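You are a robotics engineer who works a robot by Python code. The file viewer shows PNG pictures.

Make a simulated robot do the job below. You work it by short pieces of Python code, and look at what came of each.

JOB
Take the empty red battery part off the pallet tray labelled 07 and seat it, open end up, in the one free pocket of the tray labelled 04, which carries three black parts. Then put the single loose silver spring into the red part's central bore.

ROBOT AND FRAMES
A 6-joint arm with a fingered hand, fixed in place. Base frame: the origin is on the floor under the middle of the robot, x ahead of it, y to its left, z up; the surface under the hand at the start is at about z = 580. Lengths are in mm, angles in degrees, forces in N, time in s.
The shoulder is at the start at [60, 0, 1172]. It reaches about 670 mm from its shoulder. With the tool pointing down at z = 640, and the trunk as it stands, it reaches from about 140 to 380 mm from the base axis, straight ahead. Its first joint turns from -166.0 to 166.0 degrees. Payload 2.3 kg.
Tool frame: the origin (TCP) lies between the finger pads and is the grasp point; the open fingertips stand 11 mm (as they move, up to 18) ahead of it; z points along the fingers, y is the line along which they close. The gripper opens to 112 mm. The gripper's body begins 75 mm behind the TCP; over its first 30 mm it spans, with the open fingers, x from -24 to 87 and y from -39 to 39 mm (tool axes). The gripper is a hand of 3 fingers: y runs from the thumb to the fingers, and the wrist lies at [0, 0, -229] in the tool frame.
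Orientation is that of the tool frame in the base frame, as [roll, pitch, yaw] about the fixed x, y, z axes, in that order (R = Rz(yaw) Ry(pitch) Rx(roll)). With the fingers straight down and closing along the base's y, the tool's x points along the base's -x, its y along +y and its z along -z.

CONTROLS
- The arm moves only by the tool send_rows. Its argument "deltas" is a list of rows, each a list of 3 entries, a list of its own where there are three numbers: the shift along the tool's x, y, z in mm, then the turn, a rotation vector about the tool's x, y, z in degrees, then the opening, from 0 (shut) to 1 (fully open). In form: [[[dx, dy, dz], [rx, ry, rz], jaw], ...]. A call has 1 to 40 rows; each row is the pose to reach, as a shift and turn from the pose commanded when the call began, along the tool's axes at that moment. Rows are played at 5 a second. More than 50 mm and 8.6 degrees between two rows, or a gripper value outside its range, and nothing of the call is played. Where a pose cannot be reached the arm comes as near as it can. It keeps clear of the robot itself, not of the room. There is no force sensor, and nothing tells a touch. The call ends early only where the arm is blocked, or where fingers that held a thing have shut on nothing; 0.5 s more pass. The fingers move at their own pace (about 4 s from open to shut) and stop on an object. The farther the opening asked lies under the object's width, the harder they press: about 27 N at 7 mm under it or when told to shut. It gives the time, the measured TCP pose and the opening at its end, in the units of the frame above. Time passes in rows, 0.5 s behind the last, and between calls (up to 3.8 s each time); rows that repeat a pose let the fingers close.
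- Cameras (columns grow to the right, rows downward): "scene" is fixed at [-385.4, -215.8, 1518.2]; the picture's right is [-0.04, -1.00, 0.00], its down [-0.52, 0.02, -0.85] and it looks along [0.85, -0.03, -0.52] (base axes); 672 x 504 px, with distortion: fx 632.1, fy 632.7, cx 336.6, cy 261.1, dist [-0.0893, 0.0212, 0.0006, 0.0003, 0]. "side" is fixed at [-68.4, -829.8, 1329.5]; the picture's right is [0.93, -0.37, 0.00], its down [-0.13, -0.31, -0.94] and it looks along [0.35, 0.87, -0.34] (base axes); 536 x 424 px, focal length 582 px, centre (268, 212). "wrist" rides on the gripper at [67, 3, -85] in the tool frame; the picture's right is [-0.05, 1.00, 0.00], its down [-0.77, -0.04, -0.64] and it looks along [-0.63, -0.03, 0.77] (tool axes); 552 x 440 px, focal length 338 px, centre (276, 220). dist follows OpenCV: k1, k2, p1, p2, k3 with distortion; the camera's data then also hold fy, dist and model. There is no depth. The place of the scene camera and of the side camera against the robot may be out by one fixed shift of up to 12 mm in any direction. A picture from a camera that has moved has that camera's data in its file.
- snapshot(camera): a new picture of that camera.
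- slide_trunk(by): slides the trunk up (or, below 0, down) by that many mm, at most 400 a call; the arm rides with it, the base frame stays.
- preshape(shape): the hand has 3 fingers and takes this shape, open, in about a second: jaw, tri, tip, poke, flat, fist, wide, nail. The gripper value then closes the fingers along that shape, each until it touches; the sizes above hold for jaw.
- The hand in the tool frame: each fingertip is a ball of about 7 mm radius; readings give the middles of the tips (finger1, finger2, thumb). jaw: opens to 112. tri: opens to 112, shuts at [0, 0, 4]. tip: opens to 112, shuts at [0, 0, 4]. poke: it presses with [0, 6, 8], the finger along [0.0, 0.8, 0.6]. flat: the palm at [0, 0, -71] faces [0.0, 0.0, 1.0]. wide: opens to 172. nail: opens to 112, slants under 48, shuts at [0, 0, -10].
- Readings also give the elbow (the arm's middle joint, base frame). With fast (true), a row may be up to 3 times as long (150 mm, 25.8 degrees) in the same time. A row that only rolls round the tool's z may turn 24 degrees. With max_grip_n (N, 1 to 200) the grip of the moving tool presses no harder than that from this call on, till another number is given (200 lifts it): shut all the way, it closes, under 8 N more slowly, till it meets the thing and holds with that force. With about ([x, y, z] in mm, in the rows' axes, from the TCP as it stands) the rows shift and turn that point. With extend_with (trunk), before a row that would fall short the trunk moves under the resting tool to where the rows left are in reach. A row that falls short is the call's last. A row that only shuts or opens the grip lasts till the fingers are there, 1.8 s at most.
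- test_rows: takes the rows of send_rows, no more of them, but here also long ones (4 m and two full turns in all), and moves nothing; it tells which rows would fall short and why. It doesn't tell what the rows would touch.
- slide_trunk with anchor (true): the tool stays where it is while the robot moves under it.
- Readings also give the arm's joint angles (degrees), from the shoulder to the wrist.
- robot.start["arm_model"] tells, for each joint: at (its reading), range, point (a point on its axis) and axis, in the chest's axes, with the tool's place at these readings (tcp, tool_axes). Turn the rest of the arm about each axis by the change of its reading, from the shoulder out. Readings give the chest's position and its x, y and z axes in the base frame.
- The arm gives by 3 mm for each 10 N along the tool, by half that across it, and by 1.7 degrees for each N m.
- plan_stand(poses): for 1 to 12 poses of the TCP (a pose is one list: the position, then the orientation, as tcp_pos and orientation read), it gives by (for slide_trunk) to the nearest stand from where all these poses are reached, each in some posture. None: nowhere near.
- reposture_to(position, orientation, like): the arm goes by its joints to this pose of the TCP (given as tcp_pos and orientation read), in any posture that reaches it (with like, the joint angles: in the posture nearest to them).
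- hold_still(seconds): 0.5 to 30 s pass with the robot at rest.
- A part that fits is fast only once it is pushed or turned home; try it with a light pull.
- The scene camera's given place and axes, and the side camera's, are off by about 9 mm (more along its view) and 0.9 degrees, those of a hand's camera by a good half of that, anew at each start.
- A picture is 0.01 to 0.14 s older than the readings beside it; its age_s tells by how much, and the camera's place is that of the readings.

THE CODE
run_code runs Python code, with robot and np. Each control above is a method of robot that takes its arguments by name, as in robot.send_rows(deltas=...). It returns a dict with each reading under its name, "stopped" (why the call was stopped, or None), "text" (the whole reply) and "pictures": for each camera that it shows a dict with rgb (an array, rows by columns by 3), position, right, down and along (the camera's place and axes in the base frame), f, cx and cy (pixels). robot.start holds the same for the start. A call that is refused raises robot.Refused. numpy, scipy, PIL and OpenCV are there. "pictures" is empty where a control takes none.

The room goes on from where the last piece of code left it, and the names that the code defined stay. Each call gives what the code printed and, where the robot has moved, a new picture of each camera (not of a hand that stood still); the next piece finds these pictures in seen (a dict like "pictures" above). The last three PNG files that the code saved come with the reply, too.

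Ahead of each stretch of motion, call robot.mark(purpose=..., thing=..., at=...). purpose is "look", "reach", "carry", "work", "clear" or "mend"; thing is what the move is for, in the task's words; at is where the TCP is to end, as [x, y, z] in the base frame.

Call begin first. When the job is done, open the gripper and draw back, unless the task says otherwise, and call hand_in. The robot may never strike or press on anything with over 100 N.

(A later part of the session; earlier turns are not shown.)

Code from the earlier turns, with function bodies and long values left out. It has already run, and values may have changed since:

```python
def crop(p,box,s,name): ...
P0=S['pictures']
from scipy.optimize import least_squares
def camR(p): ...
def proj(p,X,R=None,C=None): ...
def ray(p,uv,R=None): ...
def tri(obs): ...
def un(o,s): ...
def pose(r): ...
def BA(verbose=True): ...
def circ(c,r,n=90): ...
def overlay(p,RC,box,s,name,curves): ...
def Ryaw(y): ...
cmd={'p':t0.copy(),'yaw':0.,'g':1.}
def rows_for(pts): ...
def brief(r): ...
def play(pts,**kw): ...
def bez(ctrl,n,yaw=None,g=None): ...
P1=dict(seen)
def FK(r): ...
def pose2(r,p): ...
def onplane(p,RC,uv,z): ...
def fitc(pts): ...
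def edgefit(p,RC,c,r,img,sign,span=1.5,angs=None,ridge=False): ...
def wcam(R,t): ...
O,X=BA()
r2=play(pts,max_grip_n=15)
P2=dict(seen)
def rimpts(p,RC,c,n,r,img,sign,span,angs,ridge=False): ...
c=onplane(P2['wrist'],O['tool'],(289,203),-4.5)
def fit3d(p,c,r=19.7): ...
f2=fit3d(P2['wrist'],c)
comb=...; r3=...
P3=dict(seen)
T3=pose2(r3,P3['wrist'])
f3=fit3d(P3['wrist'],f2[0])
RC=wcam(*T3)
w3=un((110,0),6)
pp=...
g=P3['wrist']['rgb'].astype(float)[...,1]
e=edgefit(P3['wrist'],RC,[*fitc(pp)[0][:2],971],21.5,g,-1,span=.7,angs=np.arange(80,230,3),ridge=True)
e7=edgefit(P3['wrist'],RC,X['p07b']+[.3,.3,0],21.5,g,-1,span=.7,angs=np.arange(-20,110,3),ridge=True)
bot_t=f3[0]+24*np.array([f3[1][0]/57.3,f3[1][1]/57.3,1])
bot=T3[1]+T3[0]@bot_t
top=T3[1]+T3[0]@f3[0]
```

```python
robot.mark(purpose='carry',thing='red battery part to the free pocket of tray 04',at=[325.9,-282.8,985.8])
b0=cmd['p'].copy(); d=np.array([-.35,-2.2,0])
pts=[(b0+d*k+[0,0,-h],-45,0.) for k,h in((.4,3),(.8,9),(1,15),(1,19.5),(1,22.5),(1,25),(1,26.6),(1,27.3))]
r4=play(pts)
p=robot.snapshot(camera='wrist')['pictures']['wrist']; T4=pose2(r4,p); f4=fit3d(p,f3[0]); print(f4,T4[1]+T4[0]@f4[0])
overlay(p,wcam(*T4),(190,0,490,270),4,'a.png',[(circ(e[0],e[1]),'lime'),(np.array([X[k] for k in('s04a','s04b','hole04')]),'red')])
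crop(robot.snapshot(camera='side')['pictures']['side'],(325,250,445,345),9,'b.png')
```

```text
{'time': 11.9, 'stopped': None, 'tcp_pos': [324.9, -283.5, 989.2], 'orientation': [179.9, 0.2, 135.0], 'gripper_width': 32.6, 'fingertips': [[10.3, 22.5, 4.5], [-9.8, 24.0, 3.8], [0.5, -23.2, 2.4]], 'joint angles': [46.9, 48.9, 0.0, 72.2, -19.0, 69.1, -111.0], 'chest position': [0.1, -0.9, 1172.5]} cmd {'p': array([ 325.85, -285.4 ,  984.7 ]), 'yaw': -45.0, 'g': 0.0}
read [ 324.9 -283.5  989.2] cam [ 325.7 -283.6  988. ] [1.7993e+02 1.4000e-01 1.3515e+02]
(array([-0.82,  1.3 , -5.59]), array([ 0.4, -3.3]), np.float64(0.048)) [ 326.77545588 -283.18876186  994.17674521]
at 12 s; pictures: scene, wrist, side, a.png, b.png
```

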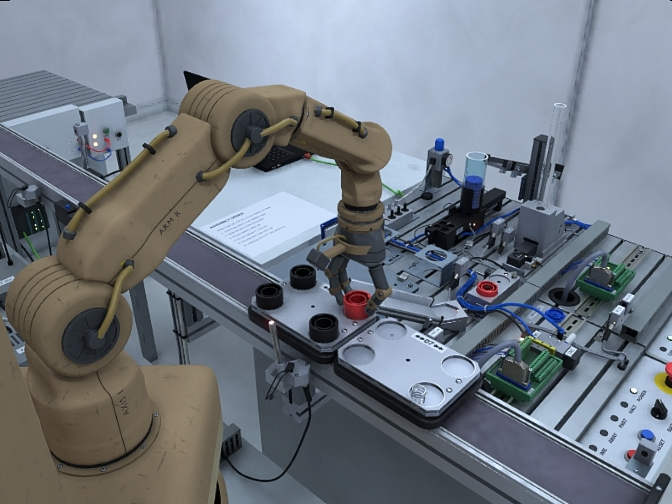

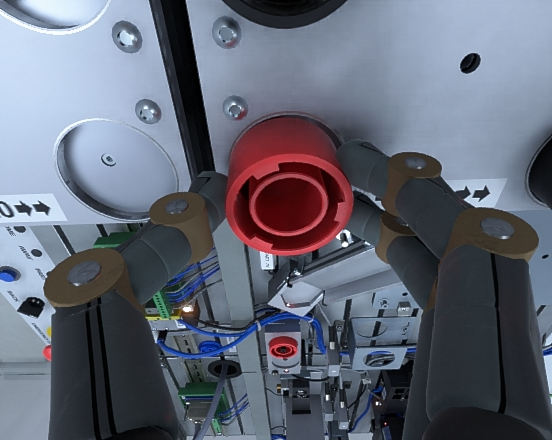

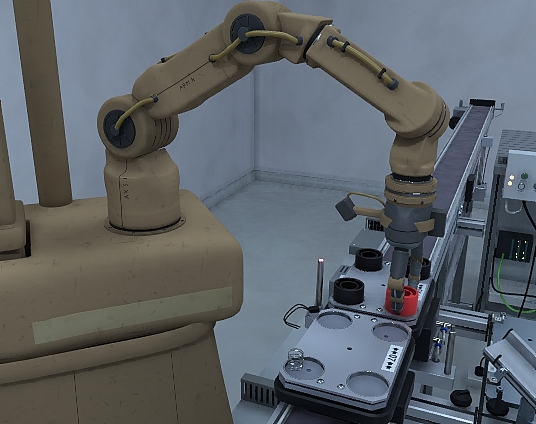

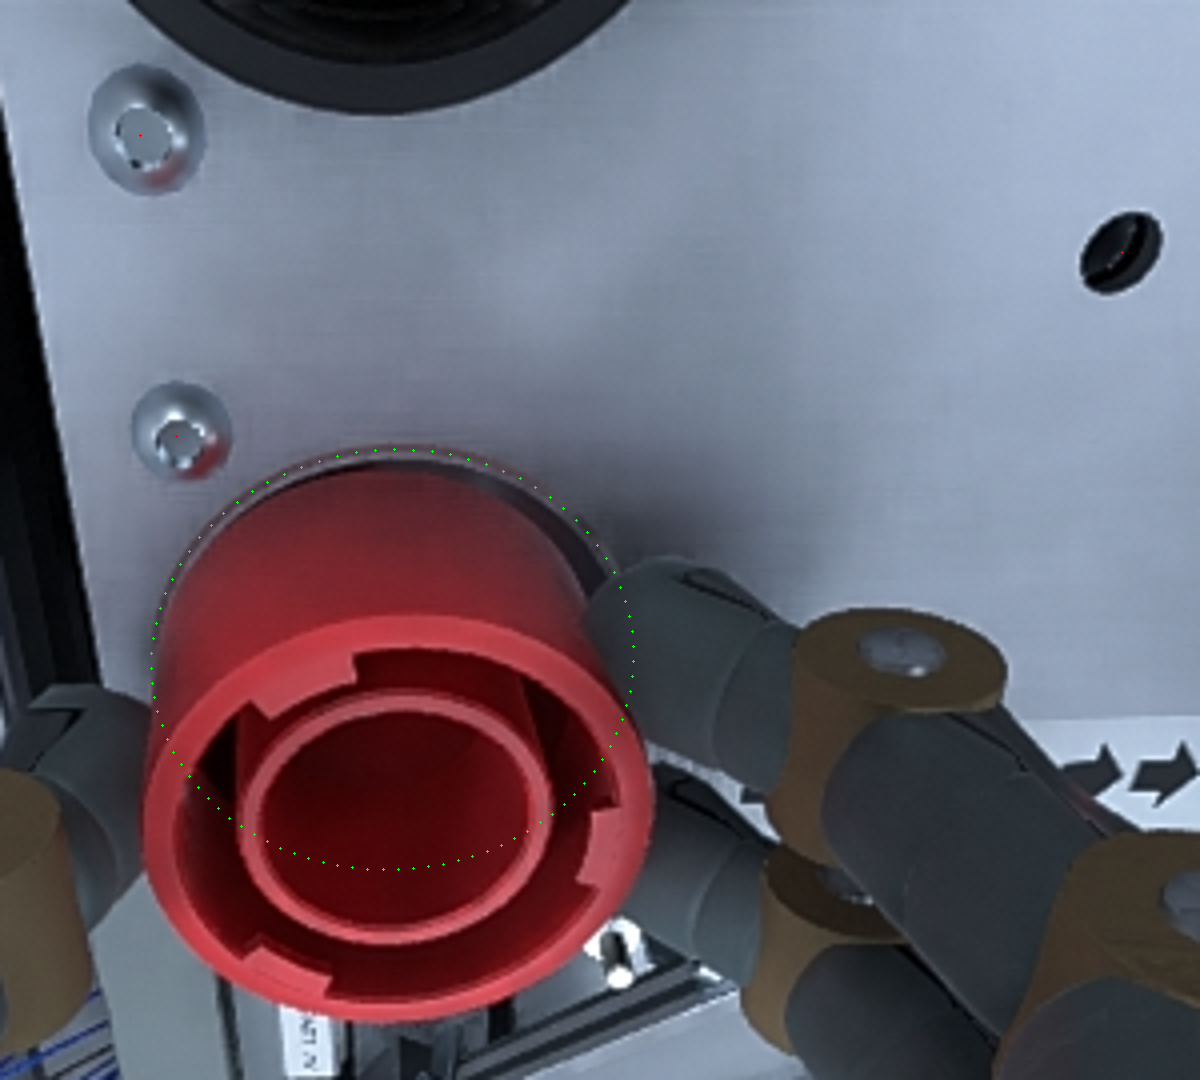

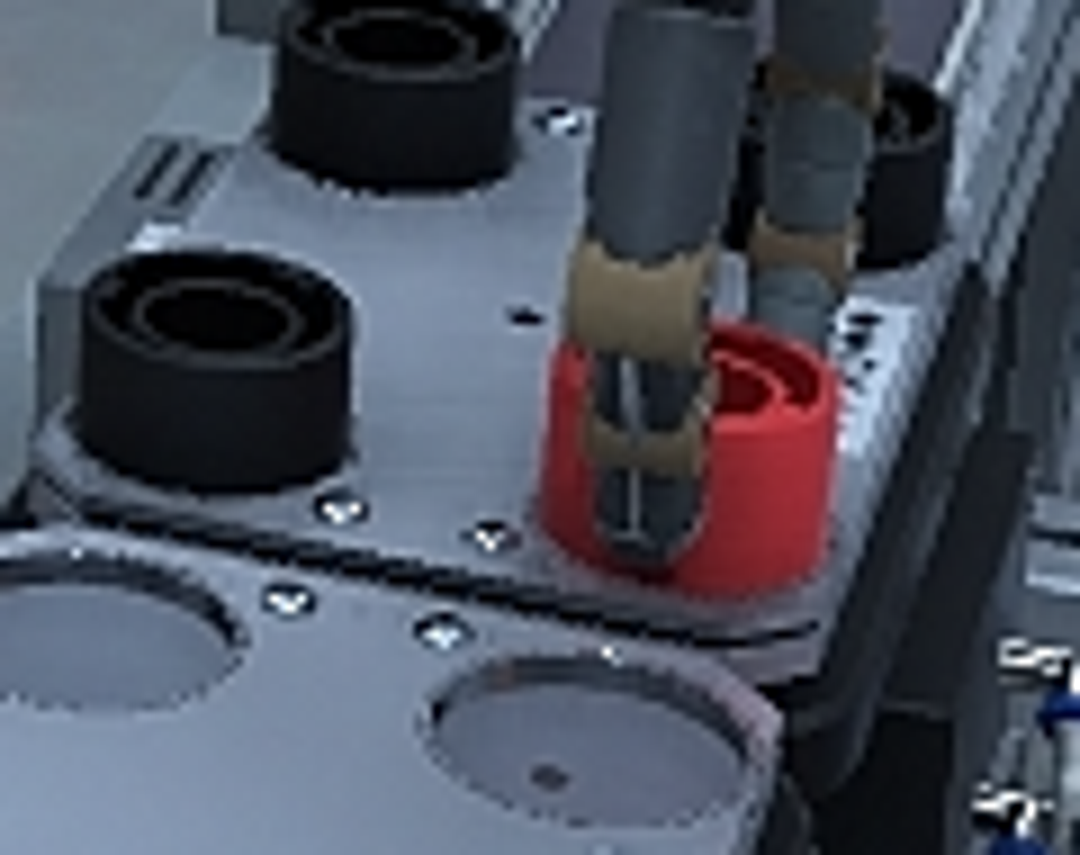

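```python
robot.mark(purpose='mend',thing='red battery part into the free pocket of tray 04',at=[326.6,-282.1,985])
b0=cmd['p'].copy(); d=np.array([1.3,1.45,0])
pts=[(b0+d*k+[0,0,h],-45,0.) for k,h in((0,2.2),(.4,3.6),(1,3.6),(1,2.2),(1,.8),(1,-.3),(1,-1))]
r5=play(pts)
p=robot.snapshot(camera='wrist')['pictures']['wrist']; T5=pose2(r5,p); f5=fit3d(p,f4[0]); print(f5,T5[1]+T5[0]@f5[0])
overlay(p,wcam(*T5),(190,0,490,270),4,'a.png',[(circ(e[0],e[1]),'lime'),(np.array([X[k] for k in('s04a','s04b','hole04')]),'red')])
crop(robot.snapshot(camera='side')['pictures']['side'],(325,250,445,345),9,'b.png')
```

```text
{'time': 13.5, 'stopped': None, 'tcp_pos': [326.0, -282.6, 985.8], 'orientation': [179.8, 0.1, 135.2], 'gripper_width': 32.3, 'fingertips': [[10.3, 22.5, 4.5], [-10.5, 22.5, 3.8], [0.5, -23.2, 2.4]], 'joint angles': [46.8, 49.3, 0.0, 72.2, -18.7, 68.7, -110.9], 'chest position': [0.5, -1.4, 1172.4]} cmd {'p': array([ 327.15, -283.95,  983.7 ]), 'yaw': -45.0, 'g': 0.0}
read [ 326.  -282.6  985.8] cam [ 326.7 -283.5  986. ] [1.7989e+02 9.0000e-02 1.3519e+02]
(array([-0.7 ,  0.62, -5.02]), array([ 0.5, -1.3]), np.float64(0.047)) [ 327.26942062 -283.12860895  990.92128256]
at 13 s; pictures: scene, wrist, side, a.png, b.png
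```

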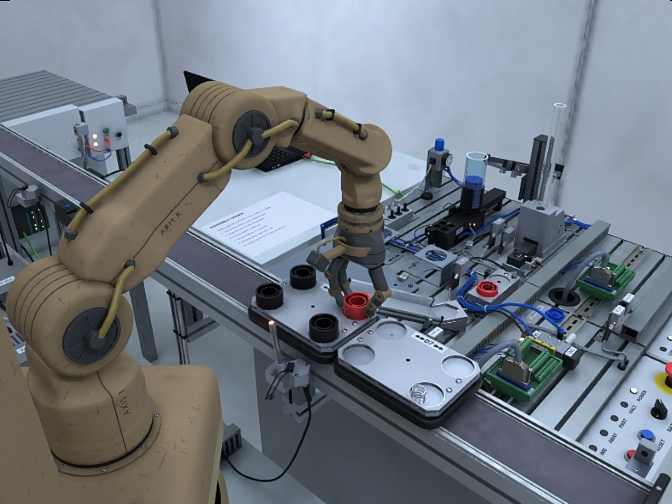

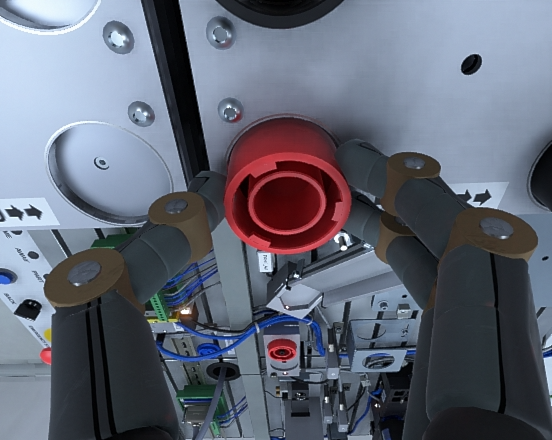

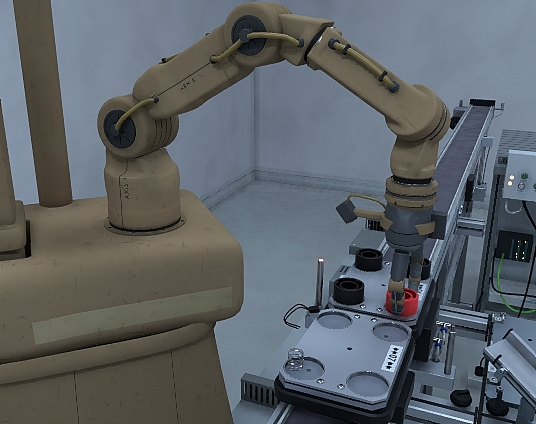

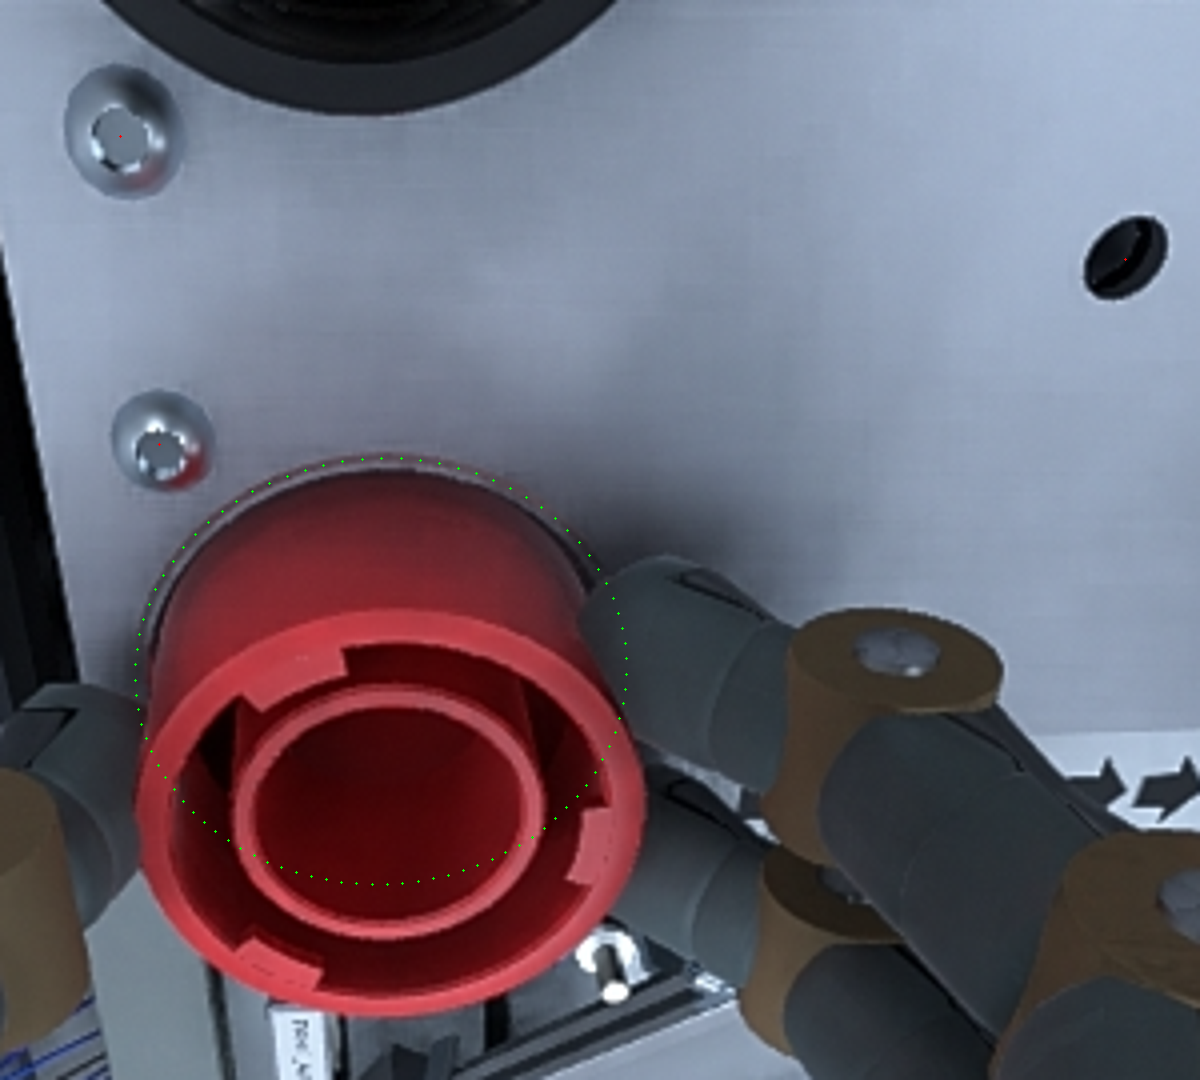

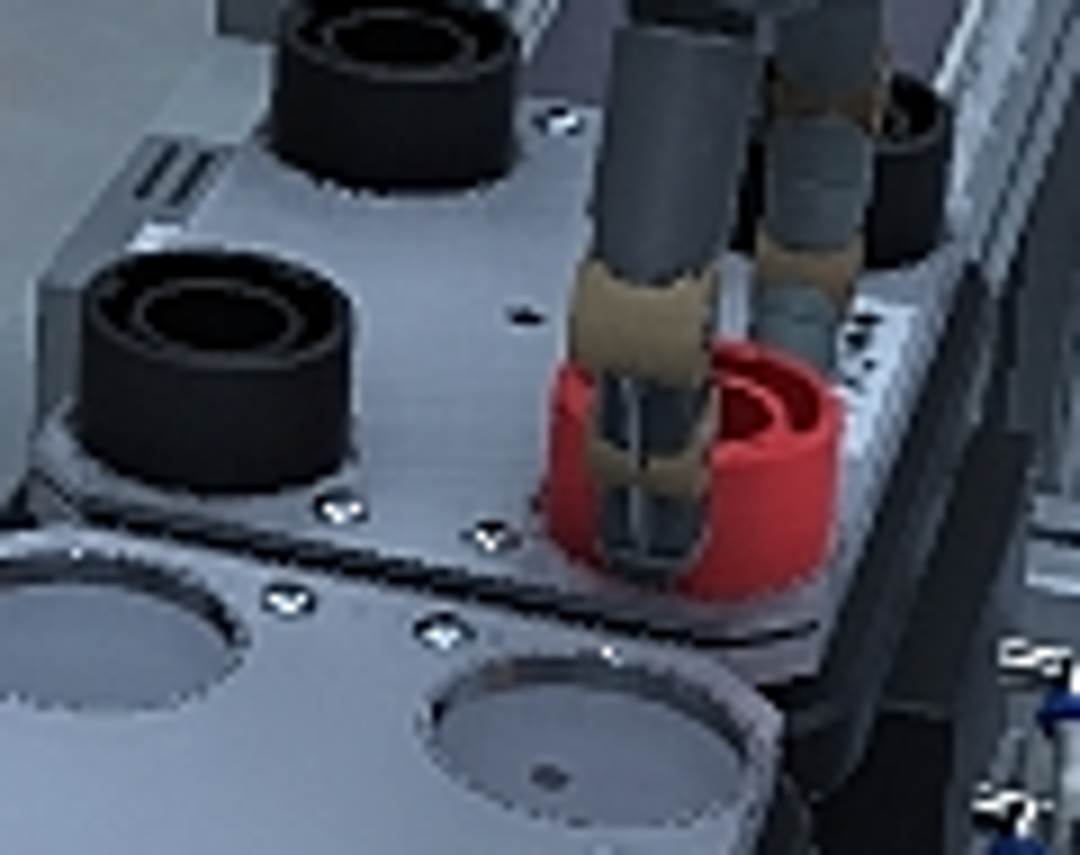

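```python
robot.mark(purpose='clear',thing='red battery part in tray 04',at=[326.4,-283,1012])
b0=cmd['p'].copy(); cmd_at_pocket=b0.copy()
r=play([(b0,-45,.45)]+[(b0+[0,0,h],-45,.45) for h in(3,13,28)])
if r['gripper_width']>45 and not r['stopped']:
    robot.mark(purpose='reach',thing='loose silver spring',at=[152.8,-344,985])
    r6=play(bez([b0+[-20,-8,58],[160,-342,1045],[152.8,-344.5,1012]],10,g=.32))
```

```text
{'time': 15.8, 'stopped': None, 'tcp_pos': [325.9, -282.0, 1012.6], 'orientation': [179.8, 0.1, 135.2], 'gripper_width': 50.1, 'fingertips': [[9.9, 31.7, 4.5], [-9.5, 30.9, 3.4], [0.4, -33.3, 3.0]], 'joint angles': [46.8, 46.3, 0.0, 70.1, -20.8, 74.9, -112.9], 'chest position': [0.4, -1.3, 1172.4]} cmd {'p': array([ 327.15, -283.95, 1011.7 ]), 'yaw': -45.0, 'g': 0.45}
{'time': 18.3, 'stopped': None, 'tcp_pos': [152.4, -343.2, 1013.0], 'orientation': [179.8, 0.1, 135.2], 'gripper_width': 36.0, 'fingertips': [[10.0, 25.2, 3.0], [-10.4, 24.1, 3.8], [0.6, -25.0, 3.3]], 'joint angles': [74.9, 37.8, 0.0, 86.3, -17.7, 65.6, -138.0], 'chest position': [-2.1, 0.2, 1171.8]} cmd {'p': array([ 152.8, -344.5, 1012. ]), 'yaw': -45.0, 'g': 0.32}
at 18 s; pictures: scene, wrist, side
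```

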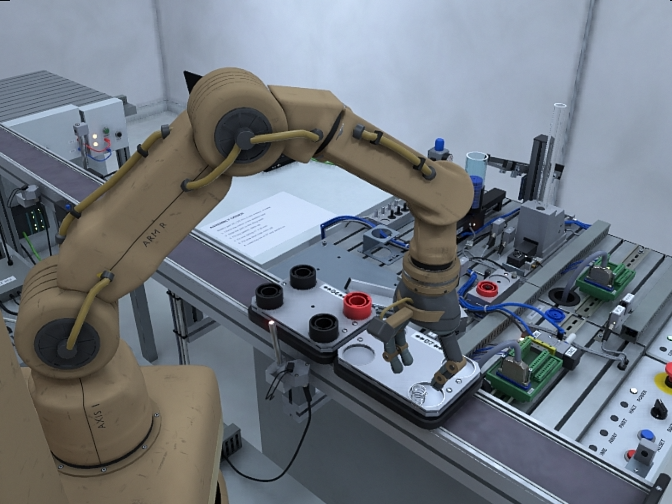

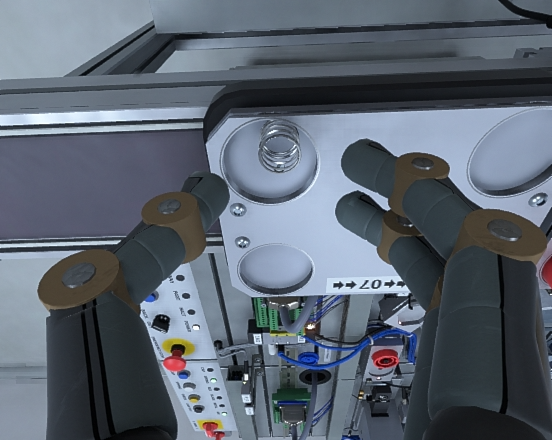

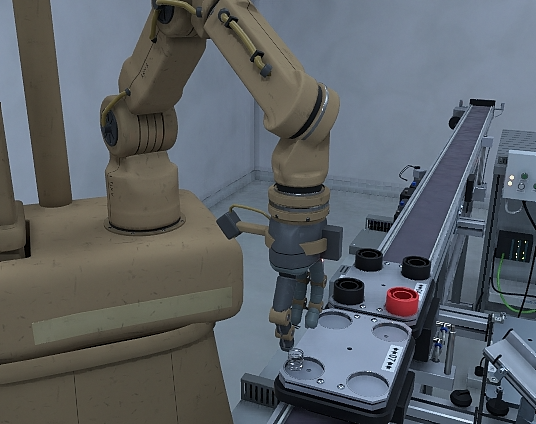

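```python
P6=dict(seen); T6=pose2(r6,P6['wrist']); RC=wcam(*T6)
overlay(P6['wrist'],RC,(210,100,340,225),9,'a.png',[(circ([152.8,-344,984.5],8,40),'red'),(circ([152.8,-344,966.3],8,40),'yellow'),(circ(X['p07s'],21.7),'lime'),(np.array([X[k] for k in('s07c','s07d','hole07')]),'red')])
cs=[(circ([326.7,-282.9,990.3],19.7),'yellow'),(circ([326.7,-282.9,990.3],11.2),'yellow')]
overlay(P6['side'],O['side'],(325,250,445,345),9,'b.png',cs)
overlay(P6['scene'],O['scene'],(325,275,395,335),12,'c.png',cs)
for c_ in('side','scene'):
    im=P6[c_]['rgb'].astype(float); im0=P0[c_]['rgb'].astype(float)
    print(edgefit(P6[c_],O[c_],[326.7,-282.9,990.3],11.2,im[...,0],1,ridge=True),edgefit(P0[c_],O[c_],X['red'],11.2,im0[...,0],1,ridge=True))
```

```text
read [ 152.4 -343.2 1013. ] cam [ 152.5 -343.6 1012.4] [1.7978e+02 1.3000e-01 1.3517e+02]
(array([ 325.40768203, -286.71733758,  990.3       ]), np.float64(11.944365089477618), np.float64(0.2382483793664365)) (array([ 204.68354261, -406.03619119,  990.3247068 ]), np.float64(11.361862520260281), np.float64(0.0895305542472542))
(array([ 324.96291508, -282.90330564,  990.3       ]), np.float64(11.45606321358794), np.float64(0.21251136613623878)) (array([ 204.07243468, -403.74898707,  990.3247068 ]), np.float64(11.387833349203953), np.float64(0.09355572323191819))
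at 18 s; pictures: a.png, b.png, c.png
```

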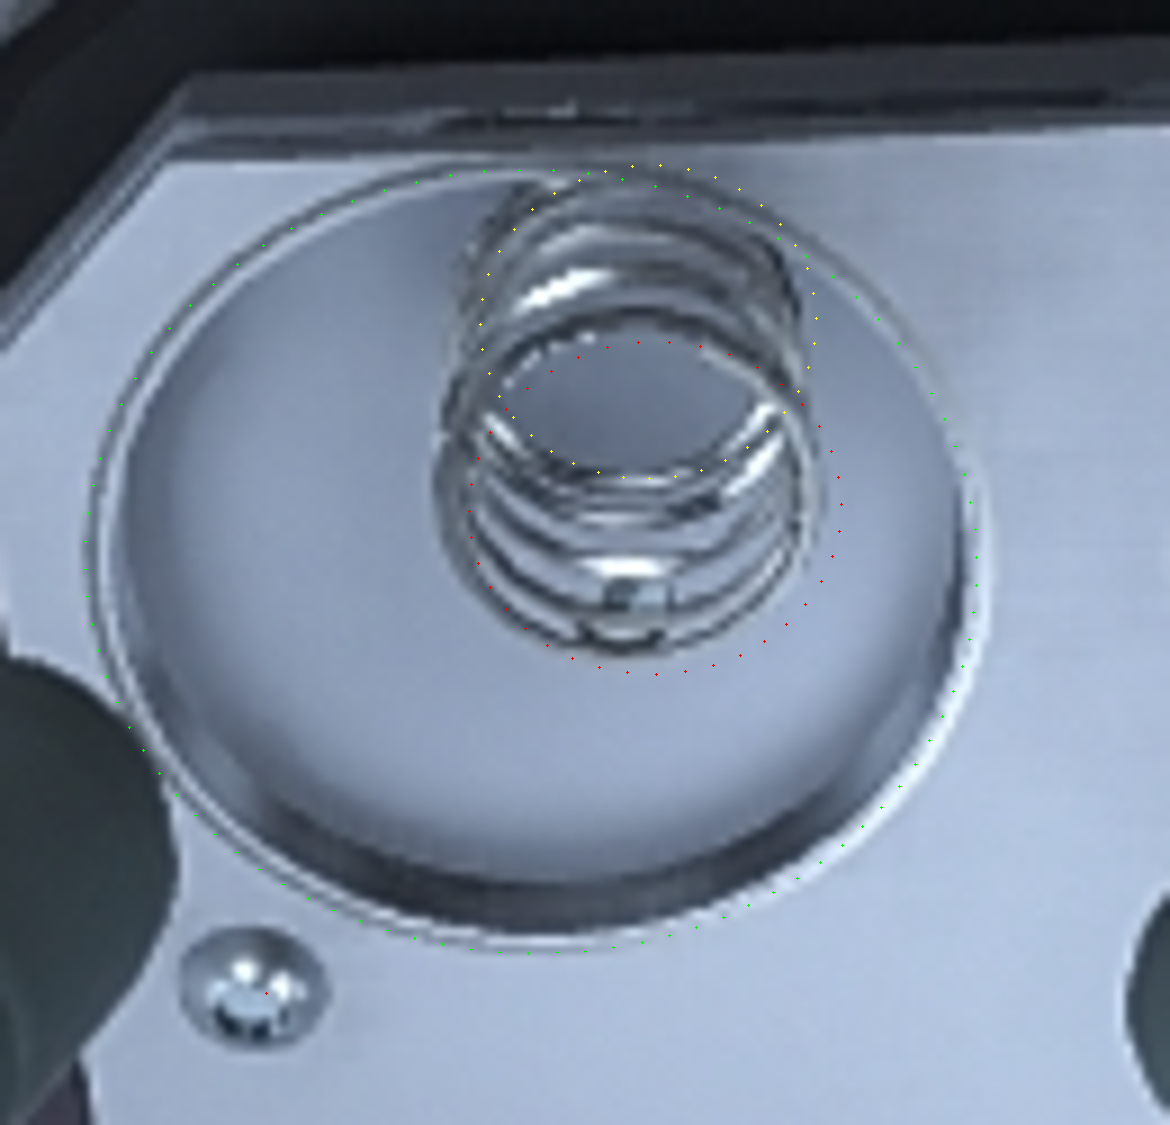

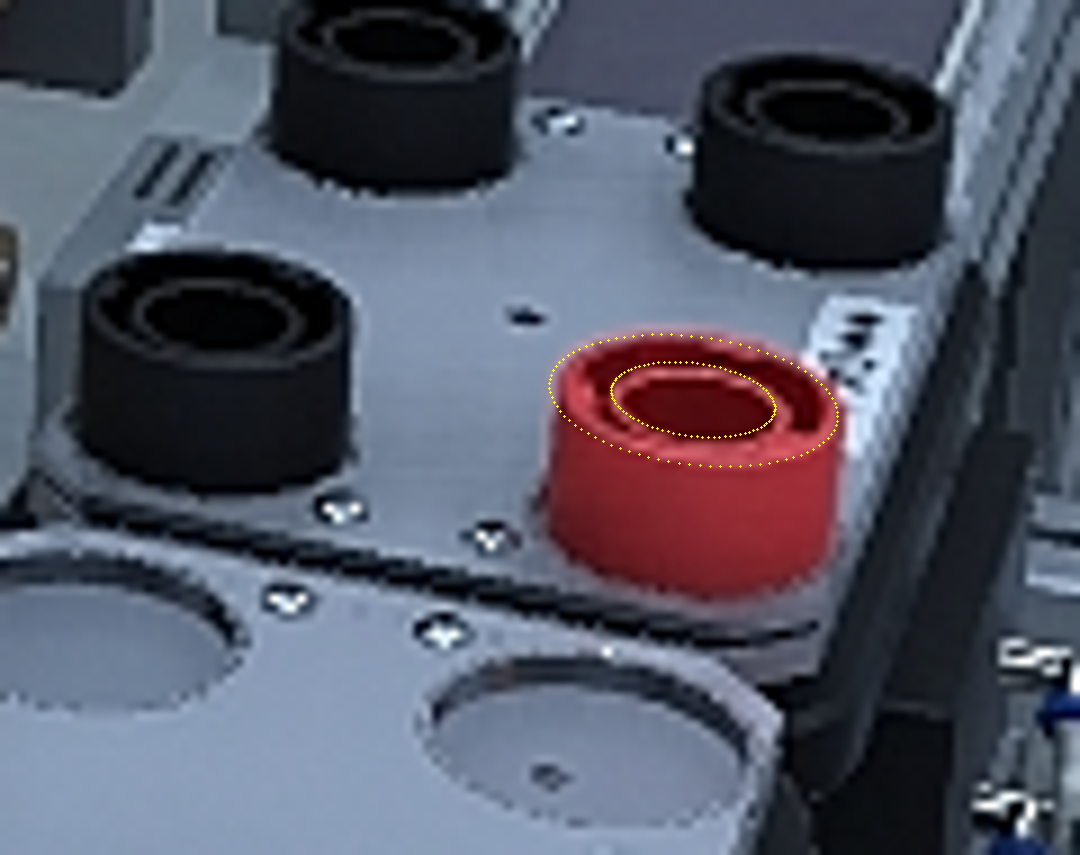

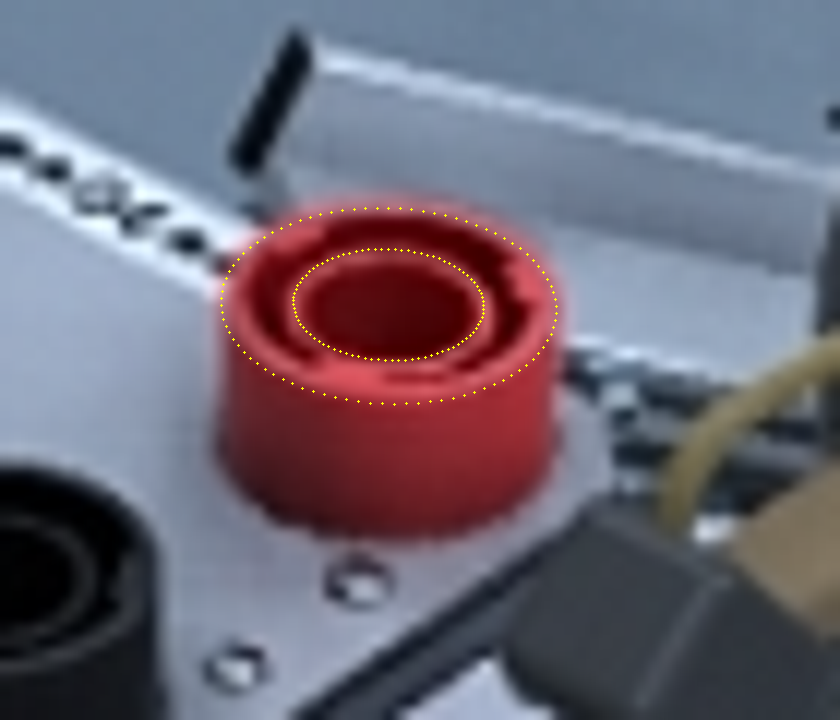

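```python
def tri2(obs):
    A=np.zeros((3,3));b=np.zeros(3)
    for p,RC_,uv in obs:
        d=ray(p,uv,RC_[0]);M=np.eye(3)-np.outer(d,d);A+=M;b+=M@RC_[1]
    Xx=np.linalg.solve(A,b)
    return Xx.round(2),[np.round(proj(p,Xx,*RC_)[0]-uv,1) for p,RC_,uv in obs]
w6=un((210,100),9); s6=un((275,335),16)
st=tri2([(P6['wrist'],RC,w6(628,488)),(P0['side'],O['side'],s6(333,275))]); sb=tri2([(P6['wrist'],RC,w6(629,342)),(P0['side'],O['side'],s6(330,508))])
print(st,sb)
for z in(983.5,984.5,985.5): print(z,onplane(P6['wrist'],RC,w6(628,488),z))
print(onplane(P6['wrist'],RC,w6(629,342),966.6))
print(T6[0].T@(st[0]-T6[1]),T6[0].T@(sb[0]-T6[1]))
tips=np.array(r6['fingertips'])
def ball(c,r=7):
    v=c-O['tool'][1]; v/=np.linalg.norm(v); e1=np.cross(v,[0,1,0]); e1/=np.linalg.norm(e1); e2=np.cross(v,e1); t=np.linspace(0,6.28,60)
    return c+r*(np.outer(np.cos(t),e1)+np.outer(np.sin(t),e2))
overlay(P6['wrist'],O['tool'],(130,100,460,280),4,'a.png',[(ball(t),'lime') for t in tips])
crop(P6['side'],(255,290,345,390),11,'b.png'); crop(P6['scene'],(375,335,470,420),11,'c.png')
```

```text
(array([ 151.83, -344.22,  984.02]), [array([0.8, 1.2]), array([-0.5,  0.2])]) (array([ 152.39, -345.03,  966.58]), [array([-0.2, -0.2]), array([ 0.1, -0. ])])
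983.5 [ 151.44306762 -344.25408337  983.5       ]
984.5 [ 151.06822179 -343.87007657  984.5       ]
985.5 [ 150.69337597 -343.48606978  985.5       ]
[ 152.51641265 -345.05549267  966.6       ]
[-0.07230499 -1.14088813 28.69561612] [-1.00602084 -1.38413495 46.13672576]
at 18 s; pictures: a.png, b.png, c.png
```

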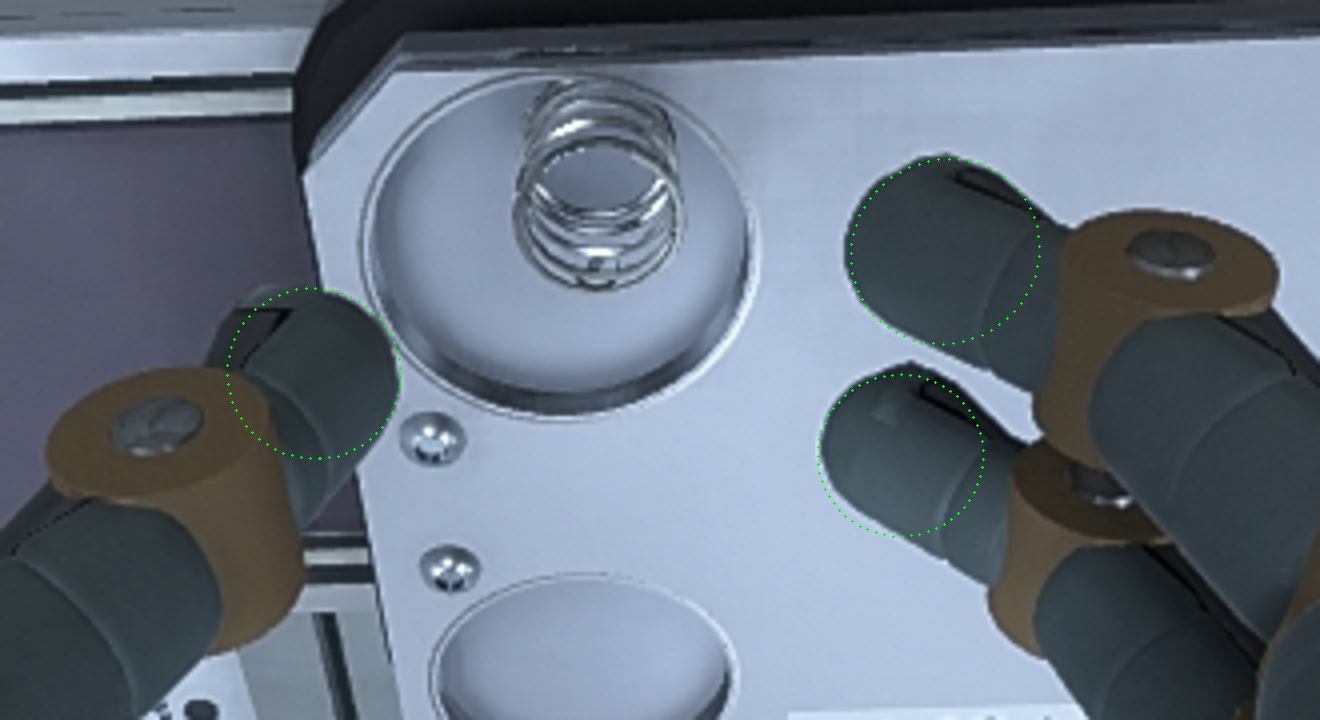

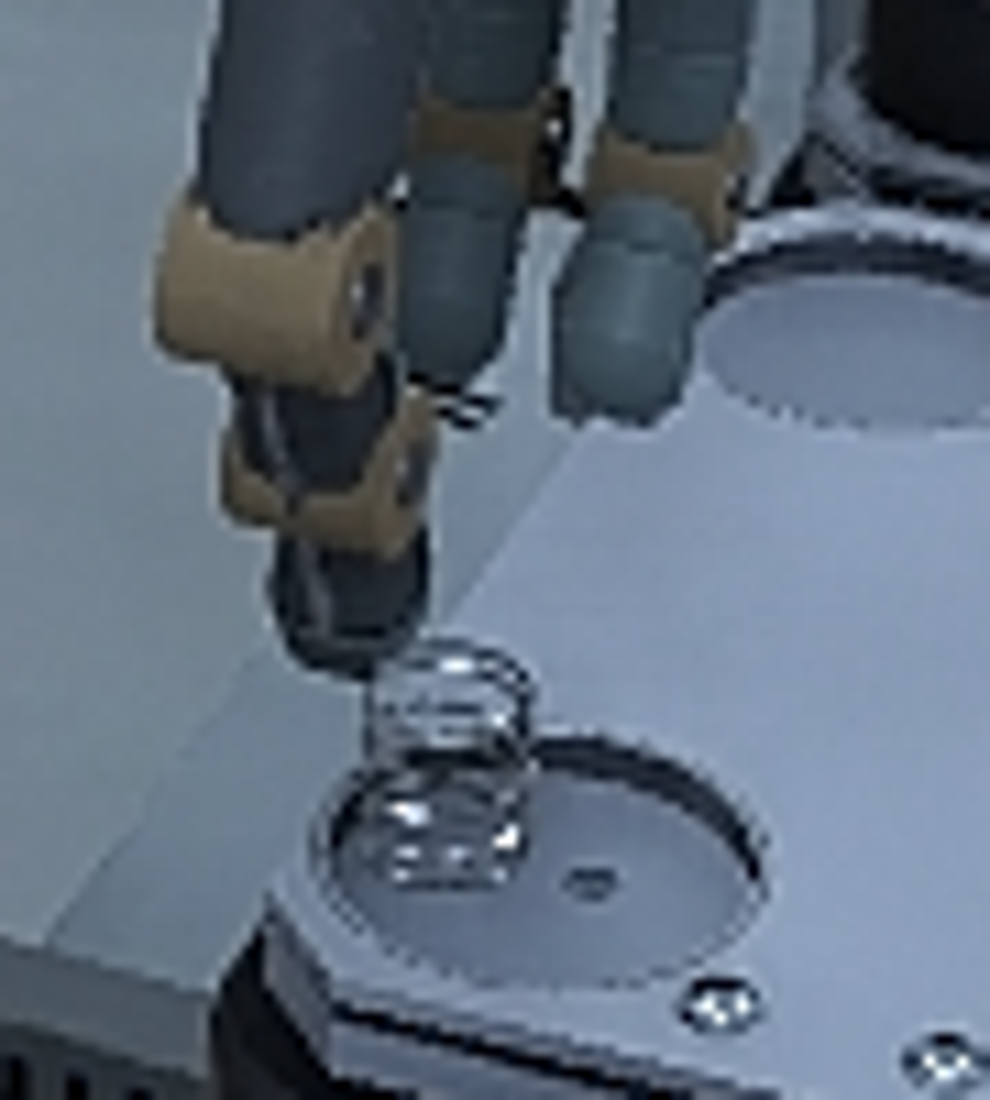

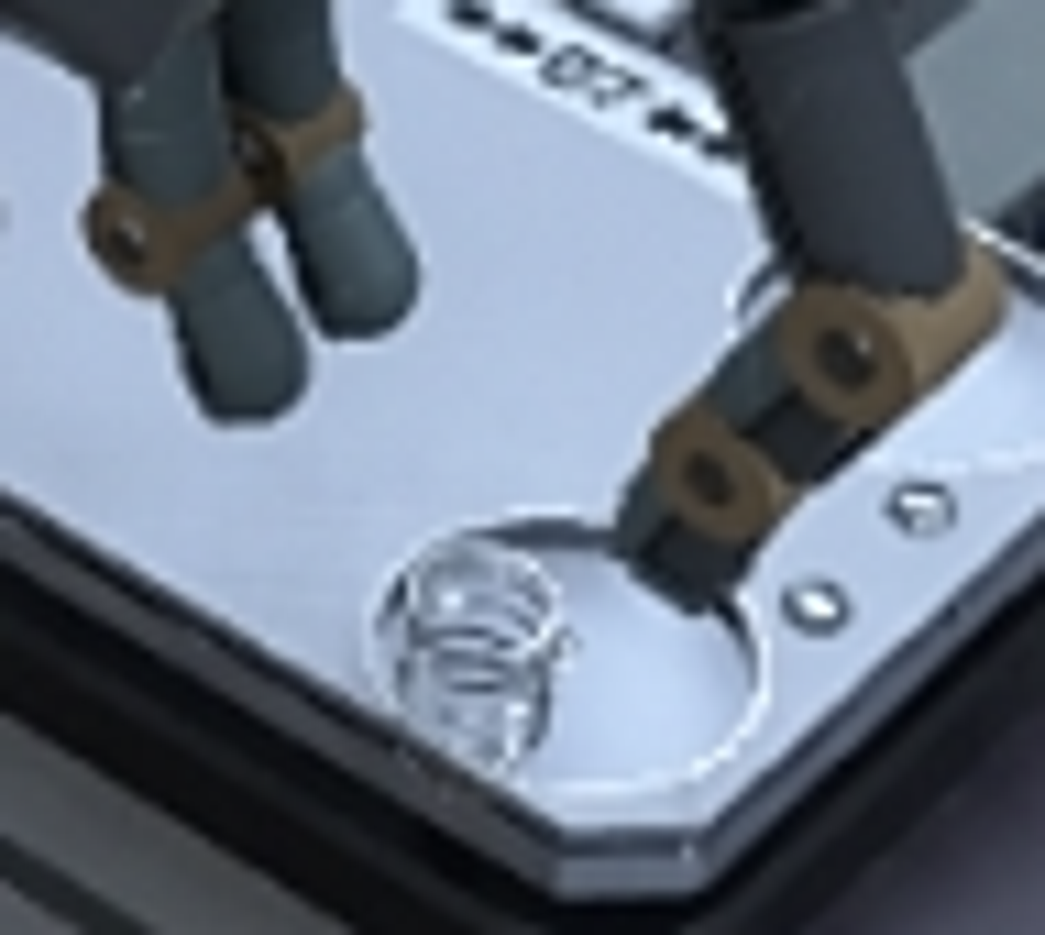

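```python
robot.mark(purpose='reach',thing='loose silver spring',at=[151,-345.7,983.5])
tgt=cmd['p']+[-1.45,-2.3,-29.2]
pts=bez([tgt+[0,0,14],tgt],5,g=.23)+[(tgt,-45,0.)]
r7=play(pts,max_grip_n=6)
P7={c_:robot.snapshot(camera=c_)['pictures'][c_] for c_ in('wrist','side','scene')}; T7=pose2(r7,P7['wrist'])
overlay(P7['wrist'],wcam(*T7),(200,110,370,250),7,'a.png',[(circ([152.1,-344.6,984],8.3,40),'red'),(circ([152.1,-344.6,966.3],8.3,40),'yellow')])
crop(P7['side'],(255,300,345,390),11,'b.png'); crop(P7['scene'],(375,345,470,420),11,'c.png')
```

```text
{'time': 21.0, 'stopped': None, 'tcp_pos': [150.4, -346.5, 984.5], 'orientation': [179.8, 0.1, 135.2], 'gripper_width': 8.0, 'fingertips': [[9.7, 10.1, 4.0], [-9.2, 10.0, 5.3], [0.0, -12.3, 2.8]], 'joint angles': [75.4, 41.8, 0.0, 87.5, -15.7, 59.3, -136.5], 'chest position': [-2.1, 0.2, 1171.8]} cmd {'p': array([ 151.35, -346.8 ,  982.8 ]), 'yaw': -45.0, 'g': 0.0}
read [ 150.4 -346.5  984.5] cam [ 150.9 -346.5  984.2] [179.82   0.23 135.15]
at 21 s; pictures: scene, wrist, side, a.png, b.png, c.png
```

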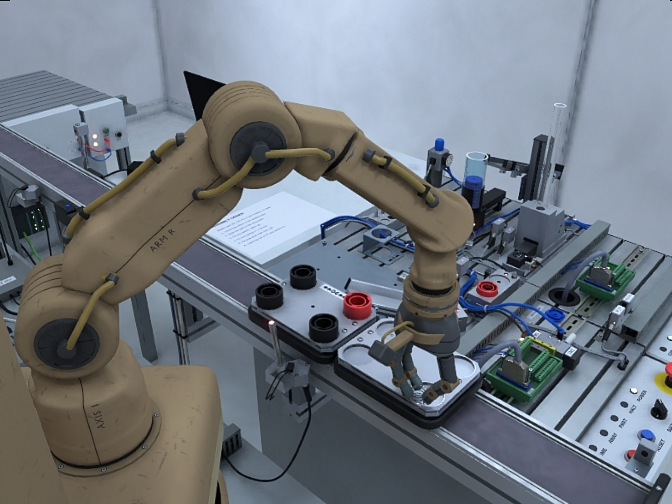

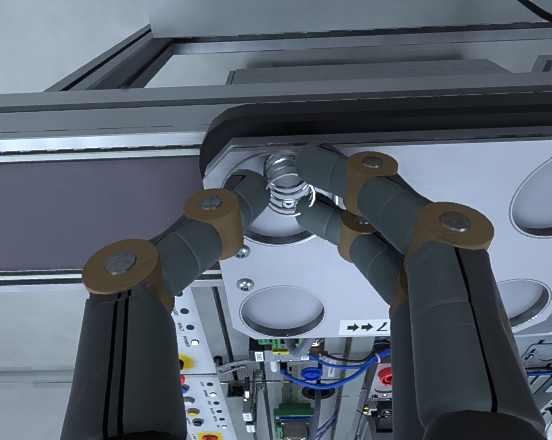

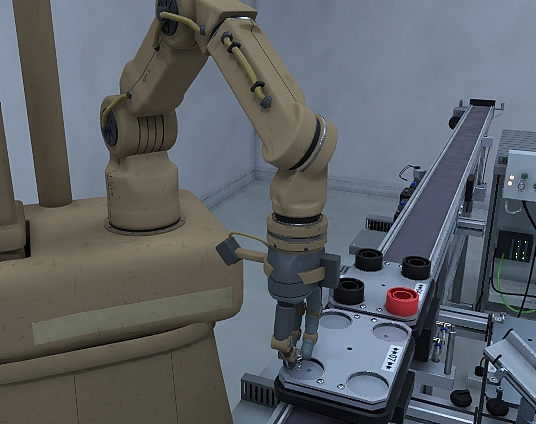

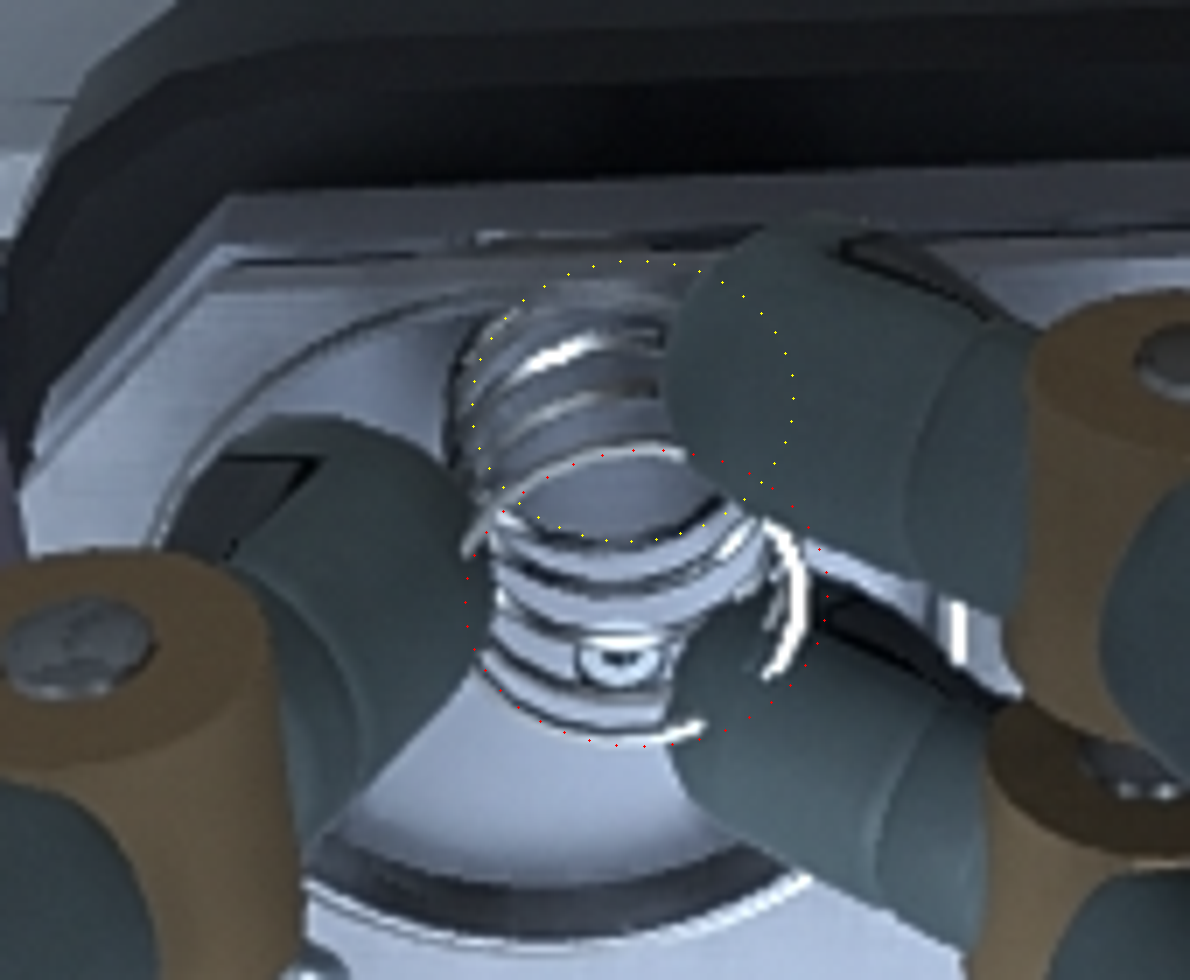

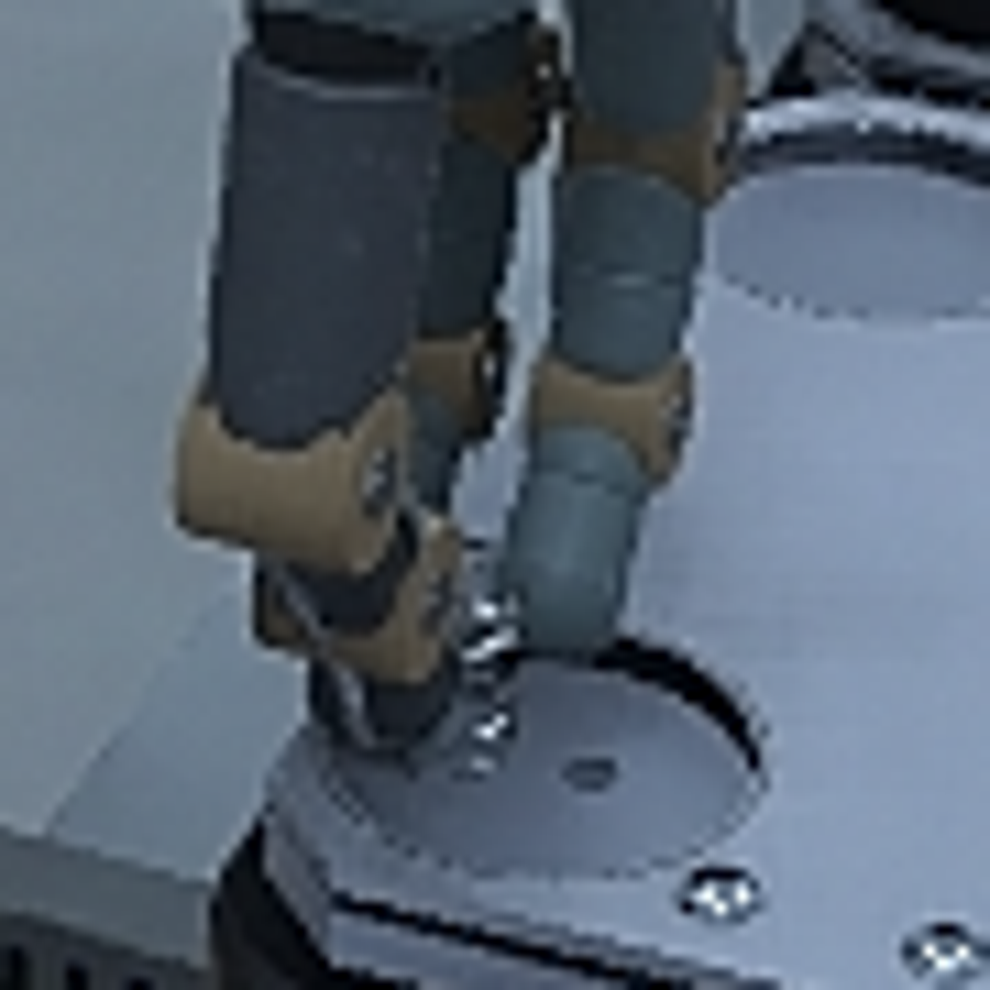

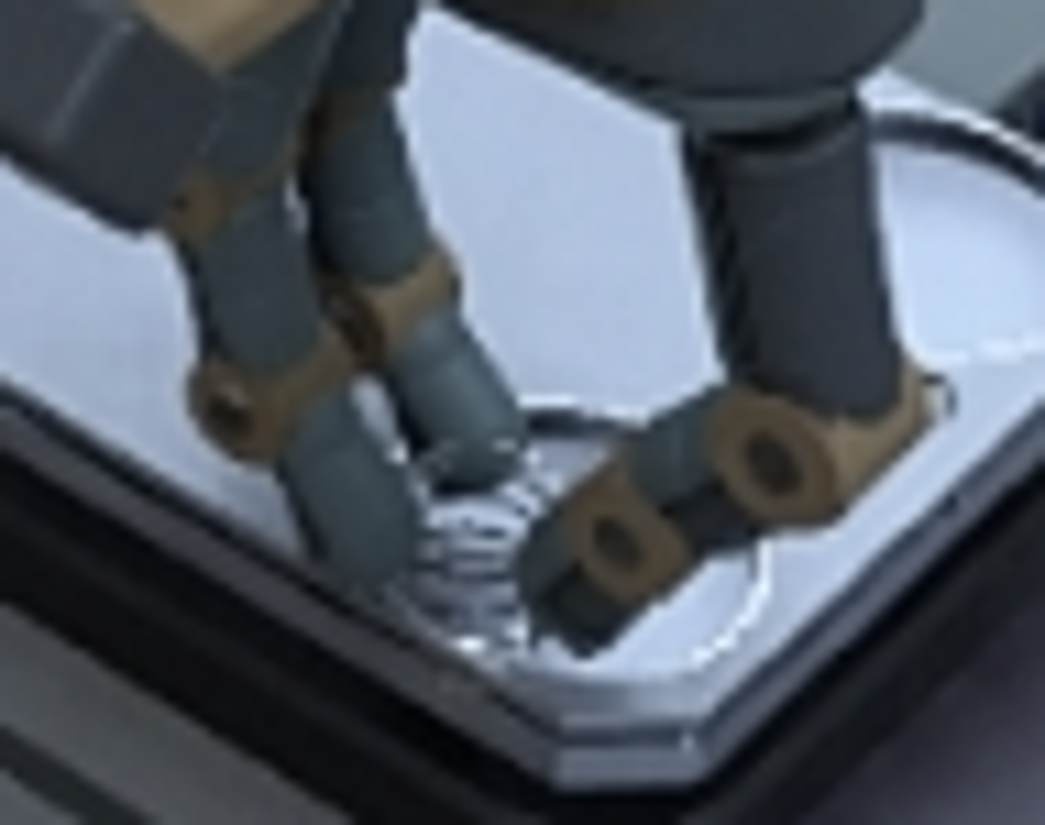

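```python
robot.mark(purpose='carry',thing="silver spring to the red part's central bore",at=[326.1,-284,1002.5])
b0=cmd['p'].copy()
up=[(b0+[0,0,h],-45,0.) for h in (2.5,8,16,26)]
P=np.array([b0+[0,0,26],b0+[0,0,70],[326.6,-285.5,1052],[326.6,-285.5,1014]])
for s in (.08,.18,.29,.4,.51,.62,.72,.82,.91,.97,1):
    up.append((sum(comb(3,k)*s**k*(1-s)**(3-k)*P[k] for k in range(4)),-45,0.))
r8=play(up)
P8={c_:robot.snapshot(camera=c_)['pictures'][c_] for c_ in('wrist','side','scene')}; T8=pose2(r8,P8['wrist'])
cs=[(circ([326.9,-283,990.3],19.7),'lime'),(circ([326.9,-283,988.8],11.2),'lime'),(circ(T8[1]+T8[0]@[.2,1.5,.3],8.3,40),'cyan'),(circ(T8[1]+T8[0]@[.2,1.1,18],8.3,40),'yellow')]
overlay(P8['wrist'],wcam(*T8),(210,95,360,235),8,'a.png',cs)
overlay(P8['side'],O['side'],(365,245,440,325),12,'b.png',cs); overlay(P8['scene'],O['scene'],(325,260,395,325),14,'c.png',cs)
```

```text
{'time': 24.3, 'stopped': None, 'tcp_pos': [326.5, -284.5, 1013.8], 'orientation': [179.9, 0.0, 135.2], 'gripper_width': 8.0, 'fingertips': [[9.7, 10.1, 4.0], [-10.2, 8.2, 3.4], [0.1, -11.6, 2.7]], 'joint angles': [46.9, 46.4, 0.0, 69.5, -21.0, 75.5, -113.2], 'chest position': [-0.2, 0.8, 1172.5]} cmd {'p': array([ 326.6, -285.5, 1014. ]), 'yaw': -45.0, 'g': 0.0}
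read [ 326.5 -284.5 1013.8] cam [ 324.6 -282.9 1014.4] [1.7987e+02 8.0000e-02 1.3509e+02]
at 24 s; pictures: scene, wrist, side, a.png, b.png, c.png
```

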